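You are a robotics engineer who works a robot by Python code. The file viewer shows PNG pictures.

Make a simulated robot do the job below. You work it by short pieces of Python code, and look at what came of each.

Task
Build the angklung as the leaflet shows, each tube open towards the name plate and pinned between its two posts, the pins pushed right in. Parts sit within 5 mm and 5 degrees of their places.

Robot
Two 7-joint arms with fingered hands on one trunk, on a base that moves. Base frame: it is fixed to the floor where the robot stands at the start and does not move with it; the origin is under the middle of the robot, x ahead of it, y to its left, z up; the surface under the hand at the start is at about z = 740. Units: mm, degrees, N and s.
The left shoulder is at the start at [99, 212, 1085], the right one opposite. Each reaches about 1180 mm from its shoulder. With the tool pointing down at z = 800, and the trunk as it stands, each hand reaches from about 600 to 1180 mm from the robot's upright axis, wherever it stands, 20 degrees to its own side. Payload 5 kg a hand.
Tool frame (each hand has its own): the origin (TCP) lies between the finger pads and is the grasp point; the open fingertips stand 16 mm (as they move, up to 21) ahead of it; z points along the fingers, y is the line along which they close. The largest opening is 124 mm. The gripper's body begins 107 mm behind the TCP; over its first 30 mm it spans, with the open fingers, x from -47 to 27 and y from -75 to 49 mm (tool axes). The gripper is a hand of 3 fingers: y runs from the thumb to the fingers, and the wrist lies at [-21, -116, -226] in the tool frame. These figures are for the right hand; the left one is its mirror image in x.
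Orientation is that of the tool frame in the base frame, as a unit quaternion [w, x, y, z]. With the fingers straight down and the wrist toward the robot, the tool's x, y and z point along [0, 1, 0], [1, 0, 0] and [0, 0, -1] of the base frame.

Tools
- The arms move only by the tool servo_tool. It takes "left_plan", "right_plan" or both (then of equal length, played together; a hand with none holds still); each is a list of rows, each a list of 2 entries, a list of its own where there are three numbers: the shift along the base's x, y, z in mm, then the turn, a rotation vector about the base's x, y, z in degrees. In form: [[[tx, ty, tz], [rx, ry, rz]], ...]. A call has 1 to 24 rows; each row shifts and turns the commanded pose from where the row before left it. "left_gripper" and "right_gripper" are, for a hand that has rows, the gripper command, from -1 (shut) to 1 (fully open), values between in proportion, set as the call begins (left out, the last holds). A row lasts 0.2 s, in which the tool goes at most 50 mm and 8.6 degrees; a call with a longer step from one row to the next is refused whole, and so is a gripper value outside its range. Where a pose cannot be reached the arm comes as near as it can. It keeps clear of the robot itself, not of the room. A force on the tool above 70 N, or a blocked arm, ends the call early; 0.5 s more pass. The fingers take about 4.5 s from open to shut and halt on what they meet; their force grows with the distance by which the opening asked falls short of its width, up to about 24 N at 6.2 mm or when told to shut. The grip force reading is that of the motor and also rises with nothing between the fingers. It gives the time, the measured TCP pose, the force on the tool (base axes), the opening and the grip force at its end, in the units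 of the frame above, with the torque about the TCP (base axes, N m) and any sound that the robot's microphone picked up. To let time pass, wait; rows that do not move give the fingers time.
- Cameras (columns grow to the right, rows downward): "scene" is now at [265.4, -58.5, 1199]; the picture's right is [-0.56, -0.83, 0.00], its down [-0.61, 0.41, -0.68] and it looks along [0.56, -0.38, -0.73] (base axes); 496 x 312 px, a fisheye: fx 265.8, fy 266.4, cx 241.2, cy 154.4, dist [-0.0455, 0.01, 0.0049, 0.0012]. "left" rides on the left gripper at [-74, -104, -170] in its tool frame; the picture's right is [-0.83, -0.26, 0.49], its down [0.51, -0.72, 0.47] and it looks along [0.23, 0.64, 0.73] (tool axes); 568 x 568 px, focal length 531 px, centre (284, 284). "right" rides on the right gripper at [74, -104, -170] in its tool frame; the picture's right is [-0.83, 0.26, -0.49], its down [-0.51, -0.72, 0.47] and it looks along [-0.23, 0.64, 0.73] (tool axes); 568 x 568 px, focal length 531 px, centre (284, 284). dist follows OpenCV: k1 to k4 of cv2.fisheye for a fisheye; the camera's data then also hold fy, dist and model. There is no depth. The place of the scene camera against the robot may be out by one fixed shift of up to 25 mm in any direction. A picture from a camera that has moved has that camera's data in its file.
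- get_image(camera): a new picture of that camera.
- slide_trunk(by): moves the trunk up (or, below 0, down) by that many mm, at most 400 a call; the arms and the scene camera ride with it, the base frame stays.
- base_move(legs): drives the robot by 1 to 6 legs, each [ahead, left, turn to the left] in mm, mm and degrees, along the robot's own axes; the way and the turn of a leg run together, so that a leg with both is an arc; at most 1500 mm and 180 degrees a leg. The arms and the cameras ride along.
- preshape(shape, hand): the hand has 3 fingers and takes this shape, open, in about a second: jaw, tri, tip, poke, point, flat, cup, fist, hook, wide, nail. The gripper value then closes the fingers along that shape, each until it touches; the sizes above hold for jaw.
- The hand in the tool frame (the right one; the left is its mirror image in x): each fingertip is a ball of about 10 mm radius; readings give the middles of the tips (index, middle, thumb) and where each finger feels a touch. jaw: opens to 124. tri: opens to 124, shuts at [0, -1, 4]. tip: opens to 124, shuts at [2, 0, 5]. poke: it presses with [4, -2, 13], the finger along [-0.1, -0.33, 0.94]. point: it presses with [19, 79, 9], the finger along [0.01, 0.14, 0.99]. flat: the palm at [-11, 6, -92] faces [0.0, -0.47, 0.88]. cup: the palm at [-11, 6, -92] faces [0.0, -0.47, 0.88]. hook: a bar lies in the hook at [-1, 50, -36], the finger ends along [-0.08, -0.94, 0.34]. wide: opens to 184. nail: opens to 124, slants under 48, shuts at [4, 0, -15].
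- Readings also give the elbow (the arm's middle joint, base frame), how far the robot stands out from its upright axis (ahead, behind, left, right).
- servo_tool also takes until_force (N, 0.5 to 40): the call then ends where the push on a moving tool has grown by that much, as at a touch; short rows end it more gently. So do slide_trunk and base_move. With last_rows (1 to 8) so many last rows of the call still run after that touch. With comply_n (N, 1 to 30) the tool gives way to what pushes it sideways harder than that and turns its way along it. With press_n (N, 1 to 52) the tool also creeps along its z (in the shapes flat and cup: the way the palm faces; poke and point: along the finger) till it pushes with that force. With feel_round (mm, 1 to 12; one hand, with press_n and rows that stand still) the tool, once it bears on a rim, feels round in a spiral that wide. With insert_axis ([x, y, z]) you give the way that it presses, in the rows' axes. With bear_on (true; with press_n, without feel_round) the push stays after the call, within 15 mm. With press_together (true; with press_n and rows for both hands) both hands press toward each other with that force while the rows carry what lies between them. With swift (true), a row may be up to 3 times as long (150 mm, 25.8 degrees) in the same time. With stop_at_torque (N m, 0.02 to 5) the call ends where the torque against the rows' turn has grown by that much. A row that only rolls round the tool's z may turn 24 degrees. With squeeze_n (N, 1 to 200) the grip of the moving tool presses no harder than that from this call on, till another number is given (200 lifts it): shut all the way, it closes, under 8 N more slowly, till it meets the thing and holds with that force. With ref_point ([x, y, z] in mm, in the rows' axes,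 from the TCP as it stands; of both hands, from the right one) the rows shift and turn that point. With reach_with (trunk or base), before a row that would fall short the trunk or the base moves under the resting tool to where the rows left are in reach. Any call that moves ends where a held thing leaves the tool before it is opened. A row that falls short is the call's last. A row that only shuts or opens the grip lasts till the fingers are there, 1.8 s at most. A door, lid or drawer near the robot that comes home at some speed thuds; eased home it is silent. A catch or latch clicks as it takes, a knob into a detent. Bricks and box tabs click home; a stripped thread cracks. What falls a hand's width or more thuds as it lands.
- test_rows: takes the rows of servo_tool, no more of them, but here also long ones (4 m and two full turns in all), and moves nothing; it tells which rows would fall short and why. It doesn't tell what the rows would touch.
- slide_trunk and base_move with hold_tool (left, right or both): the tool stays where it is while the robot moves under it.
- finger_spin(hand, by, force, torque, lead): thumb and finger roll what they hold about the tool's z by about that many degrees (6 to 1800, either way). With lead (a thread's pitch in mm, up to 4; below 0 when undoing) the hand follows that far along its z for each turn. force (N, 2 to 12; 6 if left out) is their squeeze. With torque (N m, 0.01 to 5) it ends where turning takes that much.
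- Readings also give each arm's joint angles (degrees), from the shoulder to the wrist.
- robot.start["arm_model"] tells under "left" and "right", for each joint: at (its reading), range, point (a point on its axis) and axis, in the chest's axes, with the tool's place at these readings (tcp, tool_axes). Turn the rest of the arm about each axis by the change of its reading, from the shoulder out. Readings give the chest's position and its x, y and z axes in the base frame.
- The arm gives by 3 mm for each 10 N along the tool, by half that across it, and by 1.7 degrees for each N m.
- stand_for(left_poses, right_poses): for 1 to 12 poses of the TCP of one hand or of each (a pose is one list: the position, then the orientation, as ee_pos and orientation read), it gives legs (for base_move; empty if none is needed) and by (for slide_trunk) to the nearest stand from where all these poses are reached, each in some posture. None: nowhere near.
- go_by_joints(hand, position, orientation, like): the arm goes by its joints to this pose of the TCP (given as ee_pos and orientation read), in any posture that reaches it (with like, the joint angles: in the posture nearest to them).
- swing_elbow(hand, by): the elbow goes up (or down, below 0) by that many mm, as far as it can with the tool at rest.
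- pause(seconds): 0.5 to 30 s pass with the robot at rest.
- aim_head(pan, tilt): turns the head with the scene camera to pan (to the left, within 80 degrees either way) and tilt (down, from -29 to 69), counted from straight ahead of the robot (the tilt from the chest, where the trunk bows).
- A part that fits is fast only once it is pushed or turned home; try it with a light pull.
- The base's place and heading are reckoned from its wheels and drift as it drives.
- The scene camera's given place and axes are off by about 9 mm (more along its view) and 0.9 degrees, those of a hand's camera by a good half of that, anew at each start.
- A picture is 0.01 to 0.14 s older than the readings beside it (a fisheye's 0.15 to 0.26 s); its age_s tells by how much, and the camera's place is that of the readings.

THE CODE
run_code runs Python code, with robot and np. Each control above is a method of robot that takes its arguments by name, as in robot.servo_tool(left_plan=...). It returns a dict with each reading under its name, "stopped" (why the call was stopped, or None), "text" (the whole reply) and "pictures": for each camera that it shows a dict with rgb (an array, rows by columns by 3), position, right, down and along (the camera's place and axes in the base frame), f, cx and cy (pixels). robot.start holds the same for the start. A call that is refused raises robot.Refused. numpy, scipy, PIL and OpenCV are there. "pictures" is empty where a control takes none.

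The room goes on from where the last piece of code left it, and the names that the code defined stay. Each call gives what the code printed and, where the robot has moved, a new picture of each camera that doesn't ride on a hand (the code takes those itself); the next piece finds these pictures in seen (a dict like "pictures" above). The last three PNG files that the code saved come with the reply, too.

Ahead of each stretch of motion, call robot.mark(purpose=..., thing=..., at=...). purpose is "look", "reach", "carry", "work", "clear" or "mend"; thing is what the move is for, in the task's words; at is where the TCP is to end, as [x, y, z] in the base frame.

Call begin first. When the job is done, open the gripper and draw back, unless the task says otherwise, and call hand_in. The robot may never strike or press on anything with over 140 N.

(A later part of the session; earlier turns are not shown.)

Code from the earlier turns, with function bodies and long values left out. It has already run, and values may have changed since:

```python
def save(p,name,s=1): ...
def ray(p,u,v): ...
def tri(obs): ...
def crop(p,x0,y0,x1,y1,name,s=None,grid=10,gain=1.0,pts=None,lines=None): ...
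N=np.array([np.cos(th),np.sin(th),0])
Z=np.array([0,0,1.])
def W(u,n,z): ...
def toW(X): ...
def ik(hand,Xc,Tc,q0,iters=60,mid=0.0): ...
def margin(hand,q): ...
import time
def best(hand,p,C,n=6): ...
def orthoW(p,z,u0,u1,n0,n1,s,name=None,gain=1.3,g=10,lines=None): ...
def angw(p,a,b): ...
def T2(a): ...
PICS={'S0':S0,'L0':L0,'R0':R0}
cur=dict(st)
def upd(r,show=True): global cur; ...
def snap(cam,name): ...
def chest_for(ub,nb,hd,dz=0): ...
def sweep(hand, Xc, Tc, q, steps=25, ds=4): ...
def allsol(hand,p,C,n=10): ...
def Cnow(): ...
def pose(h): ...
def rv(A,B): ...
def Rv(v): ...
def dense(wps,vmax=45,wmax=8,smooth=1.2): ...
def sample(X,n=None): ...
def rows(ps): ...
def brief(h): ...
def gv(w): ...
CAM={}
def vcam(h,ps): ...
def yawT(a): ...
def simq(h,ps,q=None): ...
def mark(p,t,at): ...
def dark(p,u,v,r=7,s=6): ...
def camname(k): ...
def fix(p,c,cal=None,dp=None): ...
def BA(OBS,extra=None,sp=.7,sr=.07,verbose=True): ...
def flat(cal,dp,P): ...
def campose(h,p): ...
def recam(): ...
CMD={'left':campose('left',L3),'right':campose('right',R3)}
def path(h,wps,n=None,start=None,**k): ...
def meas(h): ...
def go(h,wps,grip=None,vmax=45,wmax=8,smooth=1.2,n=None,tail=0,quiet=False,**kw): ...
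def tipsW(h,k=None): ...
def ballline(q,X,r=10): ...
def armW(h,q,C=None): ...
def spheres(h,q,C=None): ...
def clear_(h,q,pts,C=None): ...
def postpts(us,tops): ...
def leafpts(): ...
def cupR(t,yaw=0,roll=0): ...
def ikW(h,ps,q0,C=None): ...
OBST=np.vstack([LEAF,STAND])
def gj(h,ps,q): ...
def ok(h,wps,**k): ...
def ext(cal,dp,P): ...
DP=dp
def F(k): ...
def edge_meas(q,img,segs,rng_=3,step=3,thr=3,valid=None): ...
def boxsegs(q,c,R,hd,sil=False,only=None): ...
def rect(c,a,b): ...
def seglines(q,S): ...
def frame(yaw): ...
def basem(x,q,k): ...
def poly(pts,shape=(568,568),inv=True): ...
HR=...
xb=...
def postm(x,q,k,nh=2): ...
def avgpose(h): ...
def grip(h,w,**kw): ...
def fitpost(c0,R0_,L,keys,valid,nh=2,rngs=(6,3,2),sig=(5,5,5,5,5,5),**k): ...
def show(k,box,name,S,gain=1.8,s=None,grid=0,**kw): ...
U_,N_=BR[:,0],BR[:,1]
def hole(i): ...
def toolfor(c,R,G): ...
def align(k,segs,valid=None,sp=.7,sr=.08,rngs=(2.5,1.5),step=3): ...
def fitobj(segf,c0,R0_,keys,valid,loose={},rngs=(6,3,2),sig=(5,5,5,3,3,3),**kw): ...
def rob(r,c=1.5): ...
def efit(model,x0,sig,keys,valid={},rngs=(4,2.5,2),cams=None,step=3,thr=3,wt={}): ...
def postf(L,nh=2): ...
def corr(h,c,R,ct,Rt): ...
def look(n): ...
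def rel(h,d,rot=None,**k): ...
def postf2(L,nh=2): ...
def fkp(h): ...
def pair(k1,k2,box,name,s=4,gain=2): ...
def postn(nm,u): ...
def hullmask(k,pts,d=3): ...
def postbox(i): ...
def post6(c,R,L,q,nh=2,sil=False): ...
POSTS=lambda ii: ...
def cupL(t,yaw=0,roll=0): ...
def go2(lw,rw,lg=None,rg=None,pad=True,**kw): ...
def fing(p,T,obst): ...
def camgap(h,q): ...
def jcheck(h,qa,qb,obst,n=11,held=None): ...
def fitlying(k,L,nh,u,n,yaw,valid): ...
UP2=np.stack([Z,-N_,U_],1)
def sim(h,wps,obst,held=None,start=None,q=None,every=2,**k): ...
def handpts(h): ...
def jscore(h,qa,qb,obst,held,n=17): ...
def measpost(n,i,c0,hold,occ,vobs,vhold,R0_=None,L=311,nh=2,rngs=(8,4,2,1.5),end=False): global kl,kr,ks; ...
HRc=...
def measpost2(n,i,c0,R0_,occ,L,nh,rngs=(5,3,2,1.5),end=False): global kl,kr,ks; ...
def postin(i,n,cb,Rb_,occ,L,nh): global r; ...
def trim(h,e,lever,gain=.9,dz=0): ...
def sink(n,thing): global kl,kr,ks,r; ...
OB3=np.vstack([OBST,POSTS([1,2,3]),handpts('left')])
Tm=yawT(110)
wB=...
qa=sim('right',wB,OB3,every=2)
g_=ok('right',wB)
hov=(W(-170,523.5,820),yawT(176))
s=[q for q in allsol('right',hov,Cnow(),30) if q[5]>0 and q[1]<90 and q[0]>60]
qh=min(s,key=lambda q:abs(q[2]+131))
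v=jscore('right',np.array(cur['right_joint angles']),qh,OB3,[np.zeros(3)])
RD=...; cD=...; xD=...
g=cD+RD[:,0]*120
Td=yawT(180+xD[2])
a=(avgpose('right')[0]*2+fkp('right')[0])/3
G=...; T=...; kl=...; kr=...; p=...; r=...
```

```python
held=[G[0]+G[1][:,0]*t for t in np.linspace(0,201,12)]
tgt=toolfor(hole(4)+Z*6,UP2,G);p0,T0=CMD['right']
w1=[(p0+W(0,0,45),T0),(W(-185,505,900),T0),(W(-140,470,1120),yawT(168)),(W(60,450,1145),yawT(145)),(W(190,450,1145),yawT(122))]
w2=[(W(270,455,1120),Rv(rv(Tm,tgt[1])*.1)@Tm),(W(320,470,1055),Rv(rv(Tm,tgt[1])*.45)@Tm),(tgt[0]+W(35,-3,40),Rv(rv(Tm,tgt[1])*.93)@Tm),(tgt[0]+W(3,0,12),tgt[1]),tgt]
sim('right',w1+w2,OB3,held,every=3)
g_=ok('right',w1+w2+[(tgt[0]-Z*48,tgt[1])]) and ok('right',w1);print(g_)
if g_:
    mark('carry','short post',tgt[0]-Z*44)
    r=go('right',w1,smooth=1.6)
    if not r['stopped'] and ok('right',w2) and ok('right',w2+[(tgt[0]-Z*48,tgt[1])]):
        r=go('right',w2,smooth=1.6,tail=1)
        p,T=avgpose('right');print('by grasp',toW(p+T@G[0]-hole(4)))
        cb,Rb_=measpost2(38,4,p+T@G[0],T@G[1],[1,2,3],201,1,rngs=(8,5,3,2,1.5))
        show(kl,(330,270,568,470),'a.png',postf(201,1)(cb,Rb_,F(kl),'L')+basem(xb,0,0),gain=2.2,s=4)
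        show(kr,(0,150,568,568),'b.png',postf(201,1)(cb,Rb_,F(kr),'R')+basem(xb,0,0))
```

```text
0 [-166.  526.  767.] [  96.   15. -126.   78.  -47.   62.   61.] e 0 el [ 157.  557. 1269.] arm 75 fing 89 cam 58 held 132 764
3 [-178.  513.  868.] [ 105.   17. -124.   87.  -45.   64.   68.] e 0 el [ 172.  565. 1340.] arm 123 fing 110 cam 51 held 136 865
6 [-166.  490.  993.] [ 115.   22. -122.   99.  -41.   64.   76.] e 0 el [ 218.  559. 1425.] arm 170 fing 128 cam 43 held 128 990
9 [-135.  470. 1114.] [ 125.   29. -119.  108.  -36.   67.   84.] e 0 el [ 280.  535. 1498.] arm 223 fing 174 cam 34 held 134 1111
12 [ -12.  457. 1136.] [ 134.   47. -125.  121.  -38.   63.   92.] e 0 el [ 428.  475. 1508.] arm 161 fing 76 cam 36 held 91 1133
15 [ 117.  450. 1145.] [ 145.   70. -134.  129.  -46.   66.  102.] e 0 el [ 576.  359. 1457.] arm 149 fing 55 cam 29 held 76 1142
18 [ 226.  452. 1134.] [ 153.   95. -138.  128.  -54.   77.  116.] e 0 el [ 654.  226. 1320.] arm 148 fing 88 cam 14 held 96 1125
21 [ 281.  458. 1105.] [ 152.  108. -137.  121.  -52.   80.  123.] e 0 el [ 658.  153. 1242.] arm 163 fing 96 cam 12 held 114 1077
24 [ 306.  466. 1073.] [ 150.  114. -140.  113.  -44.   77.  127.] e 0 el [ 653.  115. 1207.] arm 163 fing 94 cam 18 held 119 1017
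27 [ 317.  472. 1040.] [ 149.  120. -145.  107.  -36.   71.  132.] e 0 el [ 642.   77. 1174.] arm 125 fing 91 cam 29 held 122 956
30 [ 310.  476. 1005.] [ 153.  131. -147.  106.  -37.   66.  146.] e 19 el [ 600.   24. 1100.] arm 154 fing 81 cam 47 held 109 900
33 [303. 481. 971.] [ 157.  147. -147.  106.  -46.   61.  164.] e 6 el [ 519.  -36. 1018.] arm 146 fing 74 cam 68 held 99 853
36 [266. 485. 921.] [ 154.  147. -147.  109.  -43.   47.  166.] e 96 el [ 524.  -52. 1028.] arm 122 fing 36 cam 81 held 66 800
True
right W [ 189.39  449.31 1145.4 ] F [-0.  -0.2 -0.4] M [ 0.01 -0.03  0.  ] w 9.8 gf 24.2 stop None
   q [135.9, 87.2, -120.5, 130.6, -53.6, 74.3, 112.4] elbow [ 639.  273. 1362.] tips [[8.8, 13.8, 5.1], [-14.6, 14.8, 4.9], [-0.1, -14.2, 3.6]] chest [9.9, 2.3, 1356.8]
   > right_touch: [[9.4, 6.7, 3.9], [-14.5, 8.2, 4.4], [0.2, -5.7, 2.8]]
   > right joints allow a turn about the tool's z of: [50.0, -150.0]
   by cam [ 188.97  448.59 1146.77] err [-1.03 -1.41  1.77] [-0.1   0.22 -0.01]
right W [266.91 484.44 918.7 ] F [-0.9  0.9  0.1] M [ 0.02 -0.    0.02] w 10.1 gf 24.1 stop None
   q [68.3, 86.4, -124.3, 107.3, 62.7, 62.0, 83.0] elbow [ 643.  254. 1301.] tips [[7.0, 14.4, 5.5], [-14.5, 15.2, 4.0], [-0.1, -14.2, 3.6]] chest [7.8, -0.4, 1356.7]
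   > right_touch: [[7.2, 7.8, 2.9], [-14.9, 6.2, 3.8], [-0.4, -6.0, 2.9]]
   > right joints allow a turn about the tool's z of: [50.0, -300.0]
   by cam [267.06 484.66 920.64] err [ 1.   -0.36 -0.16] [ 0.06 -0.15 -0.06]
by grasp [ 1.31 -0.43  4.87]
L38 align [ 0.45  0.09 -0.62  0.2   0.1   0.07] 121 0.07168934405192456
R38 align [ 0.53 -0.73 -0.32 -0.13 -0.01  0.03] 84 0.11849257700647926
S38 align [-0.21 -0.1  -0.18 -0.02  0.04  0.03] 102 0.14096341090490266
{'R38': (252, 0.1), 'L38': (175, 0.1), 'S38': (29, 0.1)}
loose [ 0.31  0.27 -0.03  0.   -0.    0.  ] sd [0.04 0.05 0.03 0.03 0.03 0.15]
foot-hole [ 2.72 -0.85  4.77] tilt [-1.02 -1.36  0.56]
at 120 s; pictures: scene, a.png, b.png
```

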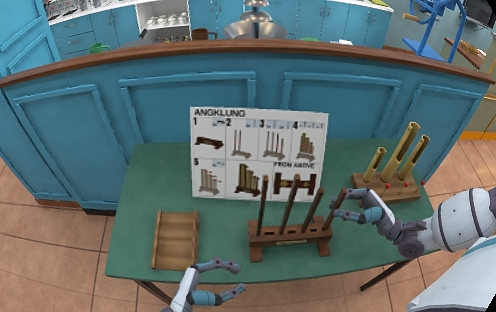

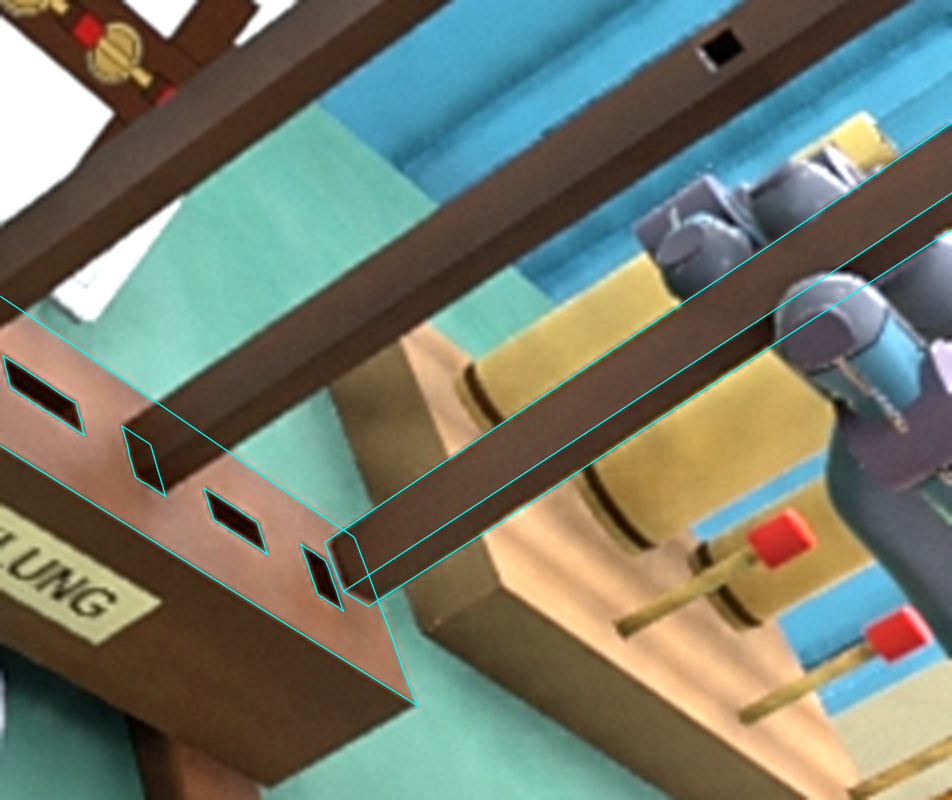

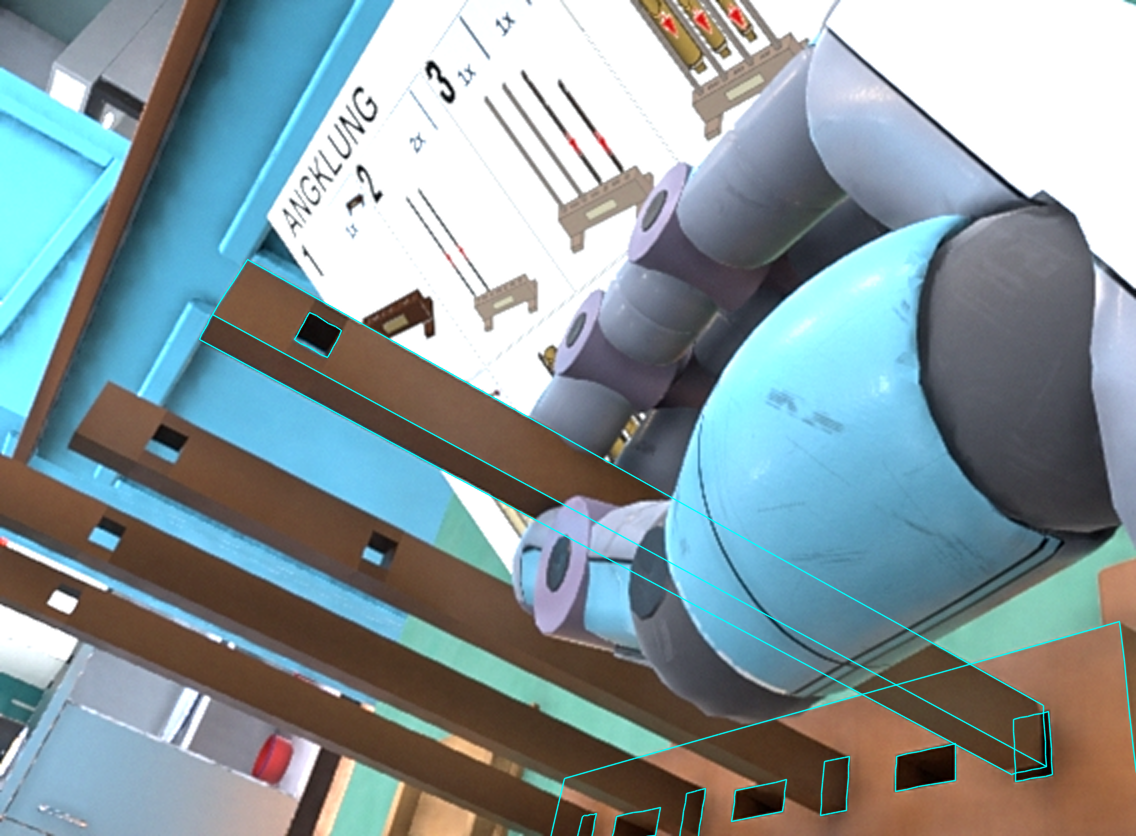

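```python
r,rot=trim('right',cb-hole(4),120,gain=1.0,dz=-1)
cb,Rb_=measpost2(39,4,hole(4)+Z*3.8,Rv(rot)@Rb_,[1,2,3],201,1,rngs=(8,5,3,2,1.5));e=cb-hole(4)
show(kr,(400,420,568,568),'a.png',postf(201,1)(cb,Rb_,F(kr),'R')+basem(xb,0,0),s=5)
if np.abs(toW(e)[:2]).max()<1.0: sink(40,'short post')
```

```text
right W [266.04 486.37 918.7 ] F [-0.5  0.2  0.4] M [-0.01 -0.    0.03] w 10.1 gf 24.4 stop None
   q [67.8, 85.6, -124.5, 106.6, 62.9, 63.8, 83.6] elbow [ 638.  256. 1294.] tips [[7.0, 14.4, 5.5], [-14.5, 15.2, 4.0], [-0.1, -14.2, 3.6]] chest [8.1, -0.7, 1356.7]
   > right_touch: [[7.7, 8.3, 3.7], [-15.3, 7.4, 5.0], [0.0, -6.2, 3.6]]
   > right joints allow a turn about the tool's z of: [60.0, -300.0]
   by cam [267.6  484.64 920.55] err [ 1.54 -0.38  0.75] [-0.28  0.12 -0.1 ]
L39 align [ 0.35  0.03 -0.58  0.21  0.09  0.07] 120 0.06508362582199657
R39 align [ 0.48 -0.4  -0.34 -0.26  0.    0.06] 66 0.13837739028926543
S39 align [-0.25 -0.15 -0.23 -0.03  0.05  0.03] 99 0.12153090921445062
{'R39': (244, 0.13), 'L39': (179, 0.11), 'S39': (28, 0.22)}
loose [-0.16  0.02 -0.09 -0.    0.01 -0.  ] sd [0.04 0.05 0.03 0.03 0.03 0.15]
foot-hole [-0.3  -0.63  4.38] tilt [-0.9   0.1   0.59]
right W [266.53 482.87 903.9 ] F [ 0.2 -0.2  0. ] M [-0.02 -0.02  0.05] w 10.1 gf 24.0 stop None
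   q [66.6, 83.7, -124.6, 104.7, 63.7, 65.4, 83.1] elbow [ 633.  267. 1286.] tips [[7.0, 14.4, 5.5], [-14.5, 15.2, 4.0], [-0.1, -14.2, 3.6]] chest [7.7, -0.6, 1356.7]
   > right_touch: [[6.9, 9.2, 3.9], [-15.4, 6.8, 3.8], [-0.3, -5.2, 2.7]]
   > right joints allow a turn about the tool's z of: [50.0, -290.0]
   by cam [267.6  485.66 905.1 ] err [1.54 0.64 0.3 ] [-0.26 -0.01 -0.14]
right W [265.36 483.68 877.4 ] F [0.1 0.  2.4] M [-0.01  0.01  0.02] w 10.2 gf 24.2 stop stopped in row 12 (right hand): the force on the tool changed by as much as was asked; the commanded pose now lies on the row's line, as far along as the tool got
   q [60.4, 80.3, -120.4, 100.8, 64.4, 68.0, 82.3] elbow [ 629.  279. 1264.] tips [[7.0, 14.4, 5.5], [-14.5, 15.2, 4.0], [0.7, -13.4, 2.4]] chest [7.5, -0.3, 1356.6]
   > right_touch: [[7.3, 8.0, 4.0], [-14.7, 7.0, 4.6], [-0.5, -5.5, 2.9]]
   > right joints allow a turn about the tool's z of: [50.0, -280.0]
   > stopped in row 12 (right hand): the force on the tool changed by as much as was asked; the commanded pose now lies on the row's line, as far along as the tool got
   by cam [265.79 485.37 877.58] err [-0.28  0.35  6.78] [ 0.36  0.19 -0.07]
at 126 s; pictures: scene, a.png, b.png
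```

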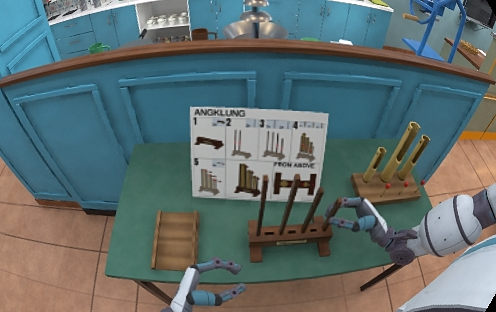

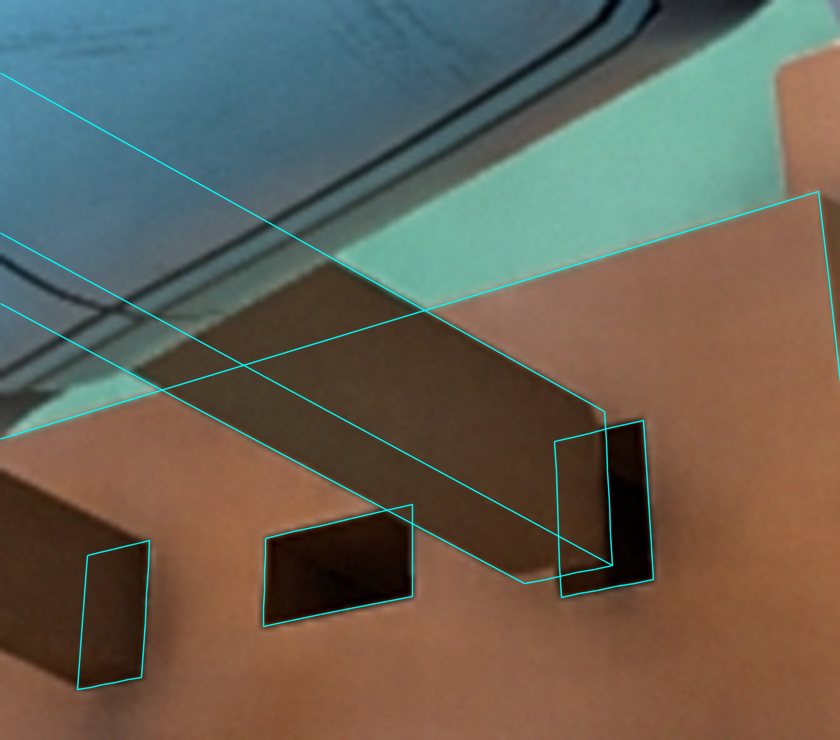

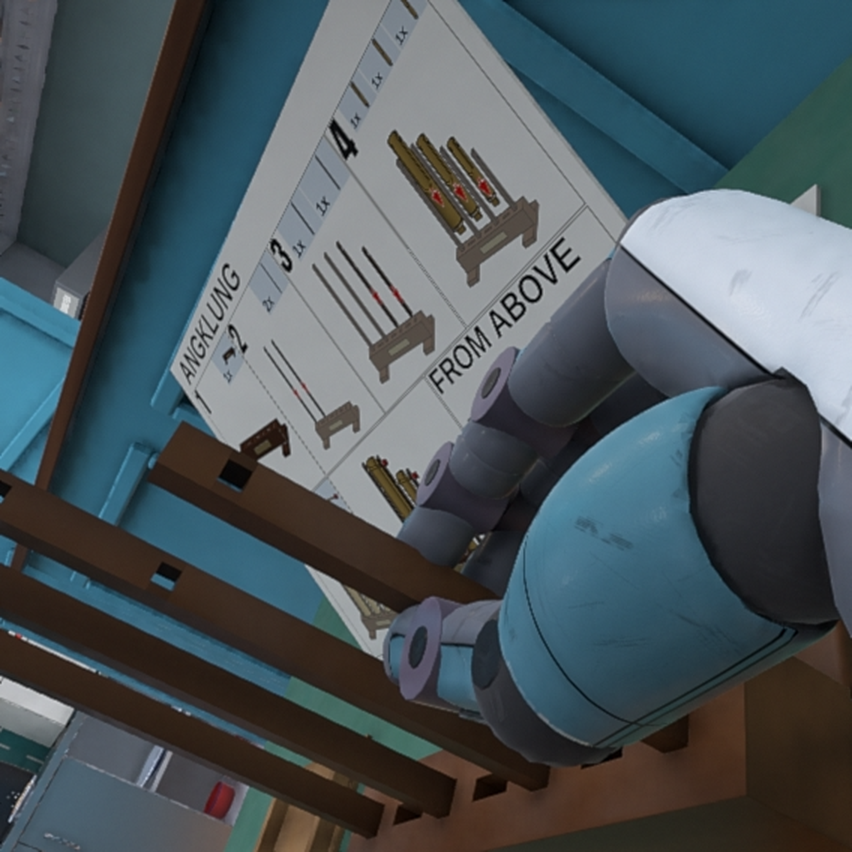

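```python
DP['L27']=DP['L32']
crop(PICS['L7'],300,330,500,568,'a.png',gain=1.3,grid=10,s=5)
crop(PICS['L27'],400,280,568,500,'b.png',gain=1.6,grid=10,s=6)
crop(PICS['L22'],280,350,510,550,'c.png',gain=1.3,grid=10,s=5)
```

```text
at 126 s; pictures: a.png, b.png, c.png
```

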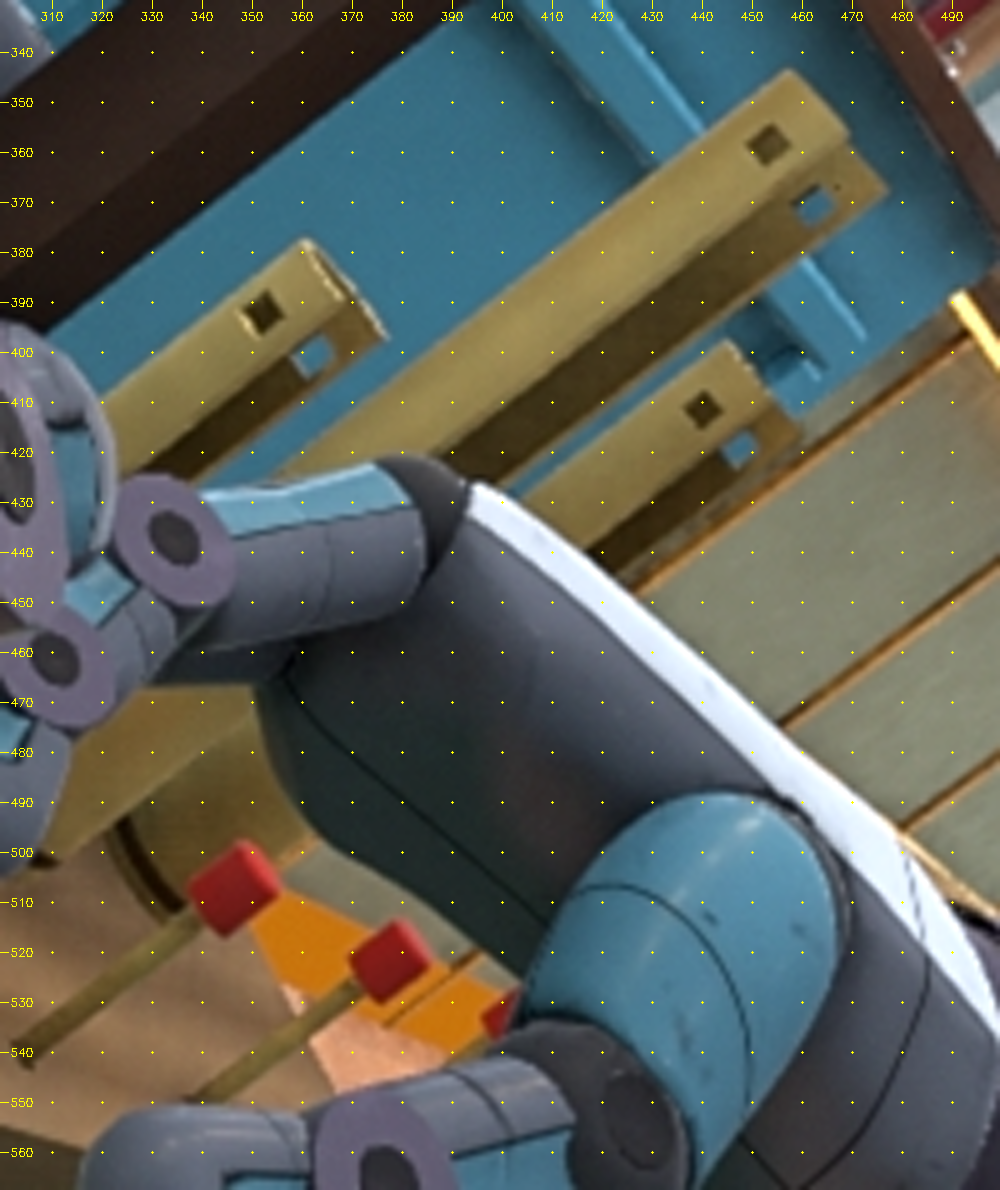

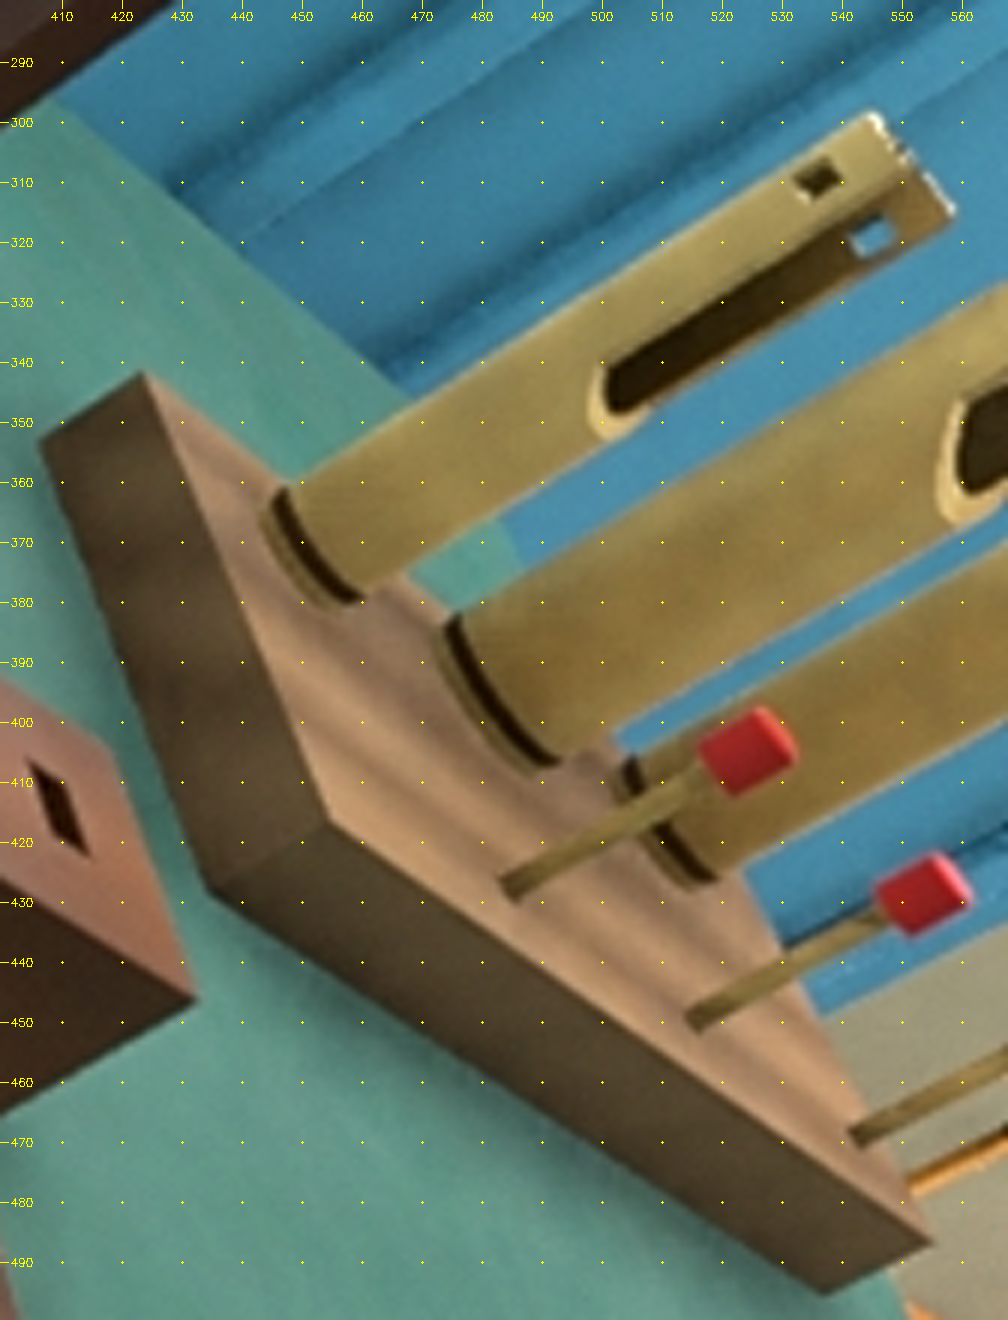

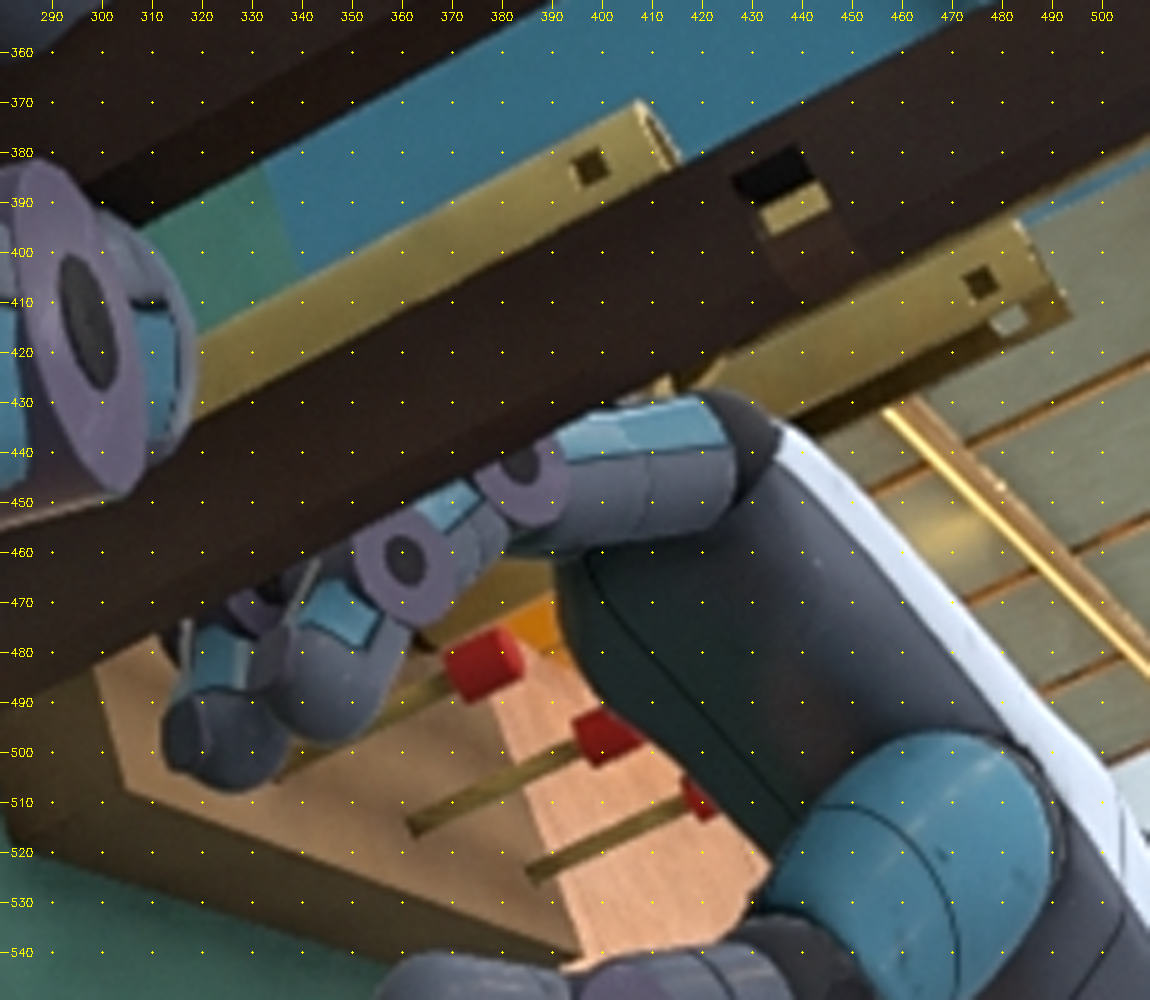

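```python
def T3(*o): X,e=tri([(F(k),u,v) for k,u,v in o]);return toW(X),e.round(1)
print('s near',T3(('L7',351.8,392),('L27',535.5,309.7),('L22',397.2,383.2),('S0',373,76.6)))
print('b near',T3(('L7',453,358.5),('S0',404.6,38),('S1',346.8,105)))
print('b far',T3(('L7',461.7,370.5),('R0',523,556.5)))
print('m near',T3(('L7',440,411.4),('L22',475.6,406.4),('S0',417.3,57.2),('S1',362,113.7)))
print('pin1 head',T3(('L7',346.3,507),('L27',524.3,404.7),('L22',376,482.8),('S0',395,118.3),('S1',337.9,163.9)))
print('pin2 head',T3(('L7',377.5,522),('L27',553.5,428.7),('S0',413,114.2),('S1',356.2,158.5)))
print('pin3 head',T3(('S0',428.7,110.2),('S1',372.8,152.9)))
print('pin1 foot',T3(('L7',304,540),('L27',484.3,428),('S0',387,135.3)))
print('pin2 foot',T3(('L22',362,515.3),('L27',515,449.7),('S0',405.5,130)))
print('pin3 foot',T3(('L22',386,524.8),('L27',542.3,469.5),('S0',421,125.3)))
print('stand NL',T3(('L22',304.5,507.5),('L27',454.5,416.3),('S0',370,147)))
def cylsegs(q,a,b,r):
    ax=(b-a)/np.linalg.norm(b-a);v=q['position']-a;v=v-ax*(v@ax);d=np.linalg.norm(v);v/=d;w=np.cross(ax,v);c=r/d;s=np.sqrt(1-c*c)
    return [(a+r*(c*v+sg*s*w),b+r*(c*v+sg*s*w)) for sg in(-1,1)]
def arc(c,R,r,a0,a1,n=14):
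    t=np.radians(np.linspace(a0,a1,n+1));Pp=[c+r*(R[:,0]*np.cos(a)+R[:,1]*np.sin(a)) for a in t];return list(zip(Pp[:-1],Pp[1:]))
def tubem(x,q,k):
    u,n,top,r,wall,cut,yaw=x;R=frame(yaw);c=W(u,n,top);S=cylsegs(q,W(u,n,785),W(u,n,770+(top-770)*.5),r)
    if k[0]=='R':
        a=np.degrees(np.arcsin(cut/r));b=np.degrees(np.arcsin(cut/(r-wall)));S+=arc(c,R,r,-a,180+a)+arc(c,R,r-wall,-b,180+b)
        for sg in(-1,1):S.append((c+R@[sg*np.sqrt(r*r-cut*cut),-cut,0],c+R@[sg*np.sqrt((r-wall)**2-cut*cut),-cut,0]))
    return S
TU={}
for nm,x0,keys in(('s',[487,666,928,15,3.5,7.5,0],['R0','R1','L27','S0','S1']),('b',[572,665,1038,20,3.5,10,0],['R0','R1','L27','S0','S1']),('m',[657,664,983,17.5,3.5,8.7,0],['L27','S0','S1'])):
    TU[nm],sd=efit(tubem,x0,[3,3,3,2,1,1,3],keys,{'R0':poly([(568,130),(370,260),(300,460),(232,520),(232,568),(345,568),(505,468),(568,420)]),'R1':poly([(568,130),(370,260),(300,460),(232,520),(232,568),(568,568)])},rngs=(6,4,2,1.5));print(nm,TU[nm],sd)
show('R0',(90,390,568,568),'a.png',sum([tubem(TU[n],F('R0'),'R') for n in 'sb'],[]),s=3,gain=1.2)
show('L27',(400,280,568,500),'b.png',sum([tubem(TU[n],F('L27'),'R') for n in 'sbm'],[]),s=4,gain=1.4)
```

```text
s near (array([466.11, 664.66, 918.48]), array([2.6, 3.3, 1.2, 0.7]))
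b near (array([ 542.97,  662.44, 1029.97]), array([1.9, 2.1, 1. ]))
b far (array([ 582.49,  661.36, 1030.11]), array([0., 0.]))
m near (array([630.71, 661.46, 975.63]), array([2.5, 0.5, 3.3, 2.3]))
pin1 head (array([521.94, 591.03, 834.37]), array([2.4, 2.5, 0.6, 0.8, 0.8]))
pin2 head (array([604.37, 588.66, 834.69]), array([3.2, 2.2, 1.6, 0.9]))
pin3 head (array([694.61, 591.24, 831.53]), array([0.2, 0.2]))
pin1 foot (array([520.35, 589.72, 773.89]), array([2.8, 2.4, 0.8]))
pin2 foot (array([604.53, 588.58, 773.85]), array([1.9, 1.9, 0.3]))
pin3 foot (array([688.03, 586.95, 774.55]), array([2.5, 2.3, 0.8]))
stand NL (array([439.11, 573.43, 770.79]), array([1.6, 2. , 0.4]))
{'R0': (55, 0.24), 'R1': (64, 0.14), 'L27': (28, 0.25), 'S0': (12, 0.14), 'S1': (6, 0.27)}
s [483.93 668.5  920.56  15.52  -0.1    6.88   1.65] [0.06 0.11 0.29 0.04 0.07 0.68 1.63]
{'R0': (61, 0.38), 'R1': (18, 0.95), 'L27': (52, 0.2), 'S0': (19, 0.09), 'S1': (13, 0.29)}
b [ 573.79  669.99 1033.17   20.98    0.19    9.34   -3.23] [0.32 0.24 0.3  0.07 0.08 0.55 1.19]
{'L27': (35, 0.13), 'S0': (16, 0.34), 'S1': (12, 0.66)}
m [652.23 664.6  983.    16.93   3.5    8.7    0.  ] [2.27 1.35 3.   0.12 1.   1.   3.  ]
at 126 s; pictures: a.png, b.png
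```

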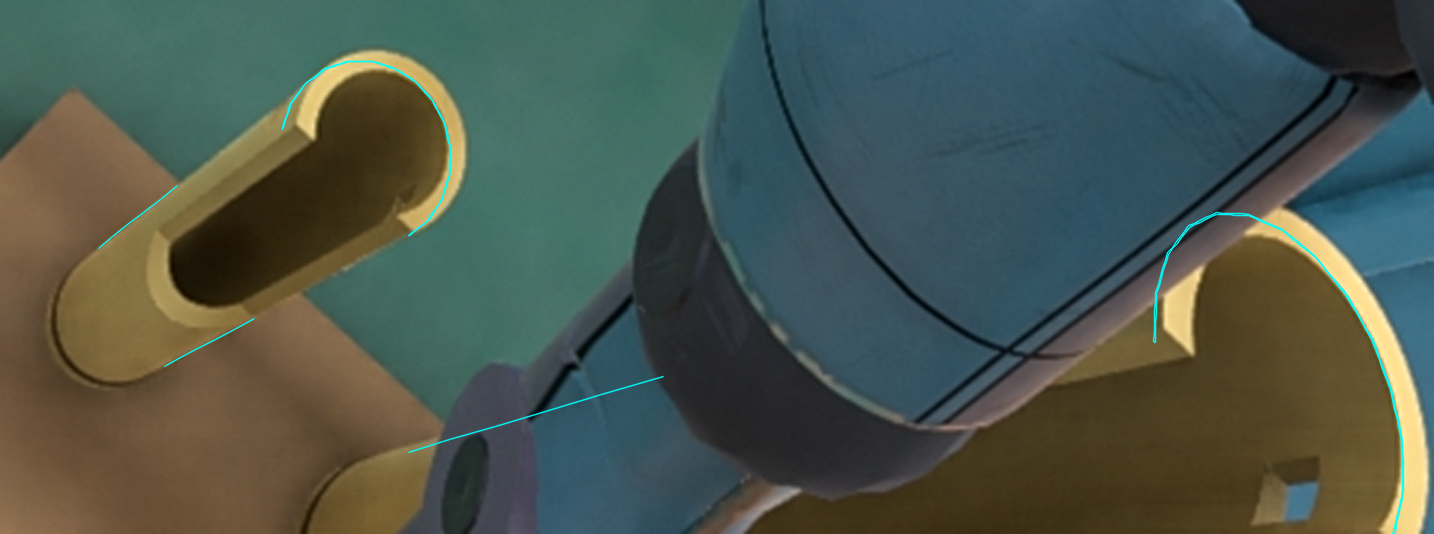

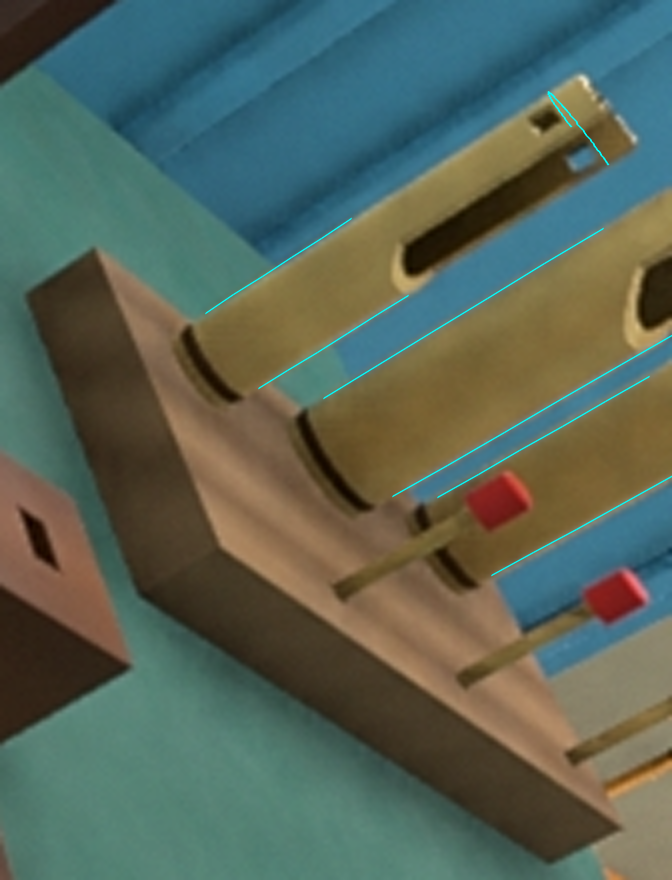

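```python
CP0=np.array(cur['chest position']);CR0=np.array(cur['chest axes']).T
def camgapC(h,q,C):
    X,T,S,E,Wr=armW(h,q,C);c=X+T@CAM[h][0];return min(np.linalg.norm(c-a)-r_ for a,r_ in spheres(h,q,C)[6:15])
def bestq(p,C):
    q,e=ik('right',C[1].T@(p[0]-C[0]),C[1].T@p[1],[125,45,-110,85,-40,80,50],iters=40)
    if e>1: return -99,None
    s=sweep('right',C[1].T@(p[0]-C[0]),C[1].T@p[1],q,steps=10)
    v=[min(margin('right',q),camgapC('right',q,C)+12) for q in s];i=int(np.argmax(v));return round(v[i]),s[i]
res=[];t=time.time()
for tilt in(10,25):
  PS=[(W(567,664,1085),T2(tilt)),(W(650,663,1030),T2(tilt)),(W(650,663,975),T2(tilt)),(W(99,487,1060),T2(tilt)),(W(231,485,945),T2(tilt))]
  for ub in(300,400,500,600):
    for nb in(-50,0,50):
      for hd in(-16,0,15,30):
        C=chest_for(ub,nb,hd);m=[bestq(p,C)[0] for p in PS];res.append((min(m),tilt,ub,nb,hd,m))
res.sort(reverse=True)
for x in res[:14]:print(x)
print([x for x in res if x[3]<=0][:8]);print(time.time()-t, cur['stands out'])
```

```text
(35, 25, 600, 50, 15, [36, 35, 38, 40, 45])
(33, 25, 600, 0, 15, [34, 33, 36, 40, 51])
(32, 25, 600, 0, 30, [32, 34, 38, 54, 41])
(31, 25, 600, 50, 30, [31, 31, 33, 49, 36])
(30, 25, 600, -50, 15, [31, 30, 33, 39, 52])
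(30, 25, 500, 50, 0, [33, 30, 33, 34, 42])
(30, 10, 600, 50, 15, [32, 30, 33, 32, 47])
(29, 25, 600, -50, 30, [29, 29, 33, 50, 47])
(29, 25, 500, 50, 15, [31, 29, 33, 45, 34])
(29, 25, 500, 0, 30, [29, 32, 37, 41, 31])
(28, 25, 500, 0, 0, [29, 28, 30, 33, 48])
(28, 10, 600, 50, 30, [28, 29, 33, 45, 42])
(28, 10, 600, 0, 15, [28, 28, 31, 32, 46])
(27, 25, 500, 0, 15, [29, 27, 31, 51, 40])
[(33, 25, 600, 0, 15, [34, 33, 36, 40, 51]), (32, 25, 600, 0, 30, [32, 34, 38, 54, 41]), (30, 25, 600, -50, 15, [31, 30, 33, 39, 52]), (29, 25, 600, -50, 30, [29, 29, 33, 50, 47]), (29, 25, 500, 0, 30, [29, 32, 37, 41, 31]), (28, 25, 500, 0, 0, [29, 28, 30, 33, 48]), (28, 10, 600, 0, 15, [28, 28, 31, 32, 46]), (27, 25, 500, 0, 15, [29, 27, 31, 51, 40])]
7.351699113845825 [446.0, 260.0, 579.0, 755.0]
at 126 s; pictures: none, as the robot has not moved
```

```python
def linefit(obs):
    A=[];b=[]
    for k,u,v in obs:
        o,d=ray(F(k),u,v);o=np.array([o@N_,o[2]]);d=np.array([d@N_,d[2]]);d/=np.linalg.norm(d);nn=np.array([-d[1],d[0]]);A.append(nn);b.append(nn@o)
    x=np.linalg.lstsq(np.array(A),np.array(b),rcond=None)[0];return x,np.array(A)@x-b
print('counter lower front edge',linefit([('L0',0,128),('L0',180,0),('R1',93,0),('R1',325,222),('S1',240,48),('S3',250,52),('L7',487,375),('R32',90,255)]))
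NEW=(550,-20,15);Rz=Rv(Z*NEW[2]);o=W(NEW[0],NEW[1],0)
hovB=(W(575,660,1120),T2(25));pre=(Rz.T@(hovB[0]-o),Rz.T@hovB[1]);print(toW(pre[0]),o)
OB4=np.vstack([OBST,POSTS([1,2,3,4]),handpts('left')])
p,T=CMD['right'];Tm=Rv(N*20)@yawT(80);print(toW(Tm.T))
wT=[(p+W(55,0,10),T),(W(320,540,1030),Tm),pre]
sim('right',wT,OB4,every=3);print(ok('right',wT))
```

```text
counter lower front edge (array([ 958.53, 1104.36]), array([ 7.63, -2.42,  1.09,  1.79, -8.79, -0.1 ,  6.29, -5.32]))
[ 200.15  650.36 1120.  ] [-170.83 -523.18    0.  ]
[[-0.16 -0.98  0.06]
 [-0.93  0.17  0.34]
 [-0.34  0.   -0.94]]
0 [266. 485. 878.] [  60.   80. -120.  101.   64.   68.   82.] e 0 el [ 626.  279. 1263.] arm 66 fing -29 cam 32
3 [321. 490. 899.] [  63.   86. -120.   97.   54.   68.   86.] e 0 el [ 642.  254. 1295.] arm 99 fing 25 cam 29
6 [321. 502. 931.] [  70.   91. -115.   98.   36.   61.   83.] e 0 el [ 653.  228. 1326.] arm 108 fing 27 cam 40
9 [320. 514. 963.] [  75.   95. -108.  101.   15.   54.   84.] e 0 el [ 662.  202. 1348.] arm 121 fing 32 cam 48
12 [320. 527. 995.] [ 78.  99. -99. 106.  -6.  50.  88.] e 0 el [ 666.  181. 1363.] arm 110 fing 48 cam 53
15 [ 319.  539. 1027.] [ 79. 101. -90. 112. -27.  49.  91.] e 0 el [ 668.  169. 1374.] arm 152 fing 73 cam 55
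18 [ 290.  567. 1052.] [ 82.  94. -85. 108. -34.  61.  82.] e 0 el [ 656.  220. 1354.] arm 154 fing 96 cam 43
21 [ 258.  597. 1076.] [ 85.  86. -82. 103. -39.  74.  72.] e 0 el [ 633.  283. 1335.] arm 164 fing 110 cam 35
24 [ 226.  627. 1101.] [ 89.  77. -79.  99. -45.  86.  61.] e 0 el [ 599.  343. 1324.] arm 169 fing 128 cam 36
27 [ 200.  650. 1120.] [ 92.  71. -78.  96. -50.  94.  50.] e 0 el [ 568.  387. 1322.] arm 181 fing 138 cam 43
True
at 126 s; pictures: scene
```

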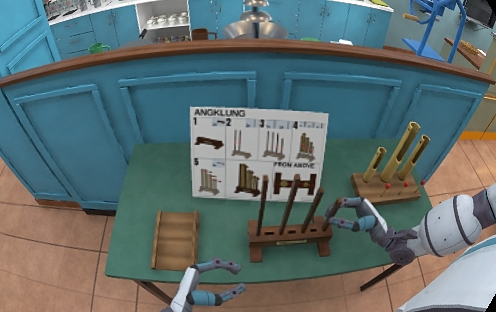

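```python
wT=[(p+W(60,0,10),T),(W(335,545,1030),Tm),pre]
if ok('right',wT):
    mark('clear','short post',wT[0][0]);grip('right',28)
    mark('reach','large tube',W(565,664,1030))
    r=go('right',wT,grip=gv(52),smooth=1.4)
    kl,kr,ks=look(41);save(PICS[kr],'a.png',1.5);save(PICS[ks],'b.png',2.5)
    if not r['stopped'] and 'out of reach' not in r['text']:
        r=upd(robot.base_move(legs=[[-205,-510,15]],hold_tool='left'))
        kl,kr,ks=look(42);save(PICS[kr],'c.png',1.5)
```

```text
right W [266.94 484.34 875.8 ] F [-0.4  0.6 -0.3] M [-0.02 -0.06 -0.02] w 28.4 gf 0.1 stop None
   q [60.3, 80.3, -120.5, 100.7, 64.4, 68.1, 82.4] elbow [ 629.  279. 1264.] tips [[8.1, 22.7, 4.6], [-15.6, 24.1, 4.3], [0.6, -24.1, 3.6]] chest [7.7, -0.5, 1356.6]
   > left_mean force: [0.17, 0.19, -0.05]
   > right_mean force: [-0.03, -0.21, 0.83]
   > right joints allow a turn about the tool's z of: [50.0, -280.0]
right W [ 199.95  650.1  1117.6 ] F [ 0.2 -0.   0.2] M [0.01 0.01 0.02] w 51.0 gf 0.0 stop None
   q [91.0, 70.8, -76.9, 96.5, -49.9, 94.2, 50.3] elbow [ 567.  386. 1319.] tips [[9.1, 36.2, 4.5], [-16.0, 36.0, 5.7], [-0.3, -37.2, 2.8]] chest [8.7, -0.4, 1357.4]
   > right joints allow a turn about the tool's z of: [110.0, -220.0]
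   by cam [ 201.32  650.54 1117.76] err [ 1.18  0.18 -2.24] [-0.09  0.2  -0.27]
clock: 144.8
left_ee_pos: [325.0, -96.9, 866.3]
left_orientation: [0.429, 0.565, 0.534, -0.46]
left_wrist_force: [0.1, 0.4, 1.0]
left_moment: [0.03, -0.04, -0.01]
left_grip_width: 26.5
left_gripper_force: 0.2
left_shape: jaw
left_fingertips: [[-8.4, 23.8, 5.5], [16.7, 24.3, 5.4], [-0.8, -25.0, 4.4]]
left_joint angles: [68.3, 64.3, -101.4, 78.9, 13.0, 56.0, 124.8]
left_elbow: [-84.4, 124.0, 1208.5]
right_ee_pos: [514.5, -746.2, 1119.2]
right_orientation: [0.174, -0.586, 0.78, 0.132]
right_wrist_force: [-0.6, 0.2, 0.1]
right_moment: [0.02, 0.0, 0.03]
right_grip_width: 51.0
right_gripper_force: 0.1
right_shape: jaw
right_fingertips: [[9.1, 36.2, 4.5], [-16.0, 36.0, 5.7], [-0.3, -37.2, 2.8]]
right_joint angles: [91.0, 70.9, -76.9, 96.5, -49.9, 94.1, 50.4]
right_elbow: [243.2, -1110.0, 1317.7]
trunk travel left (down, up): [-535.0, 29.0]
robot x, y, heading: [-135.3, -539.3, 15.2]
stands out: [690.0, 260.0, 706.0, 732.0]
chest position: [-126.2, -535.8, 1357.1]
chest axes: [[0.9389, 0.2549, -0.2313], [-0.2621, 0.965, -0.0002], [0.2231, 0.0608, 0.9729]]
head pan, tilt: [-18.1, 48.1]
at 145 s; pictures: scene, a.png, b.png, c.png
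```

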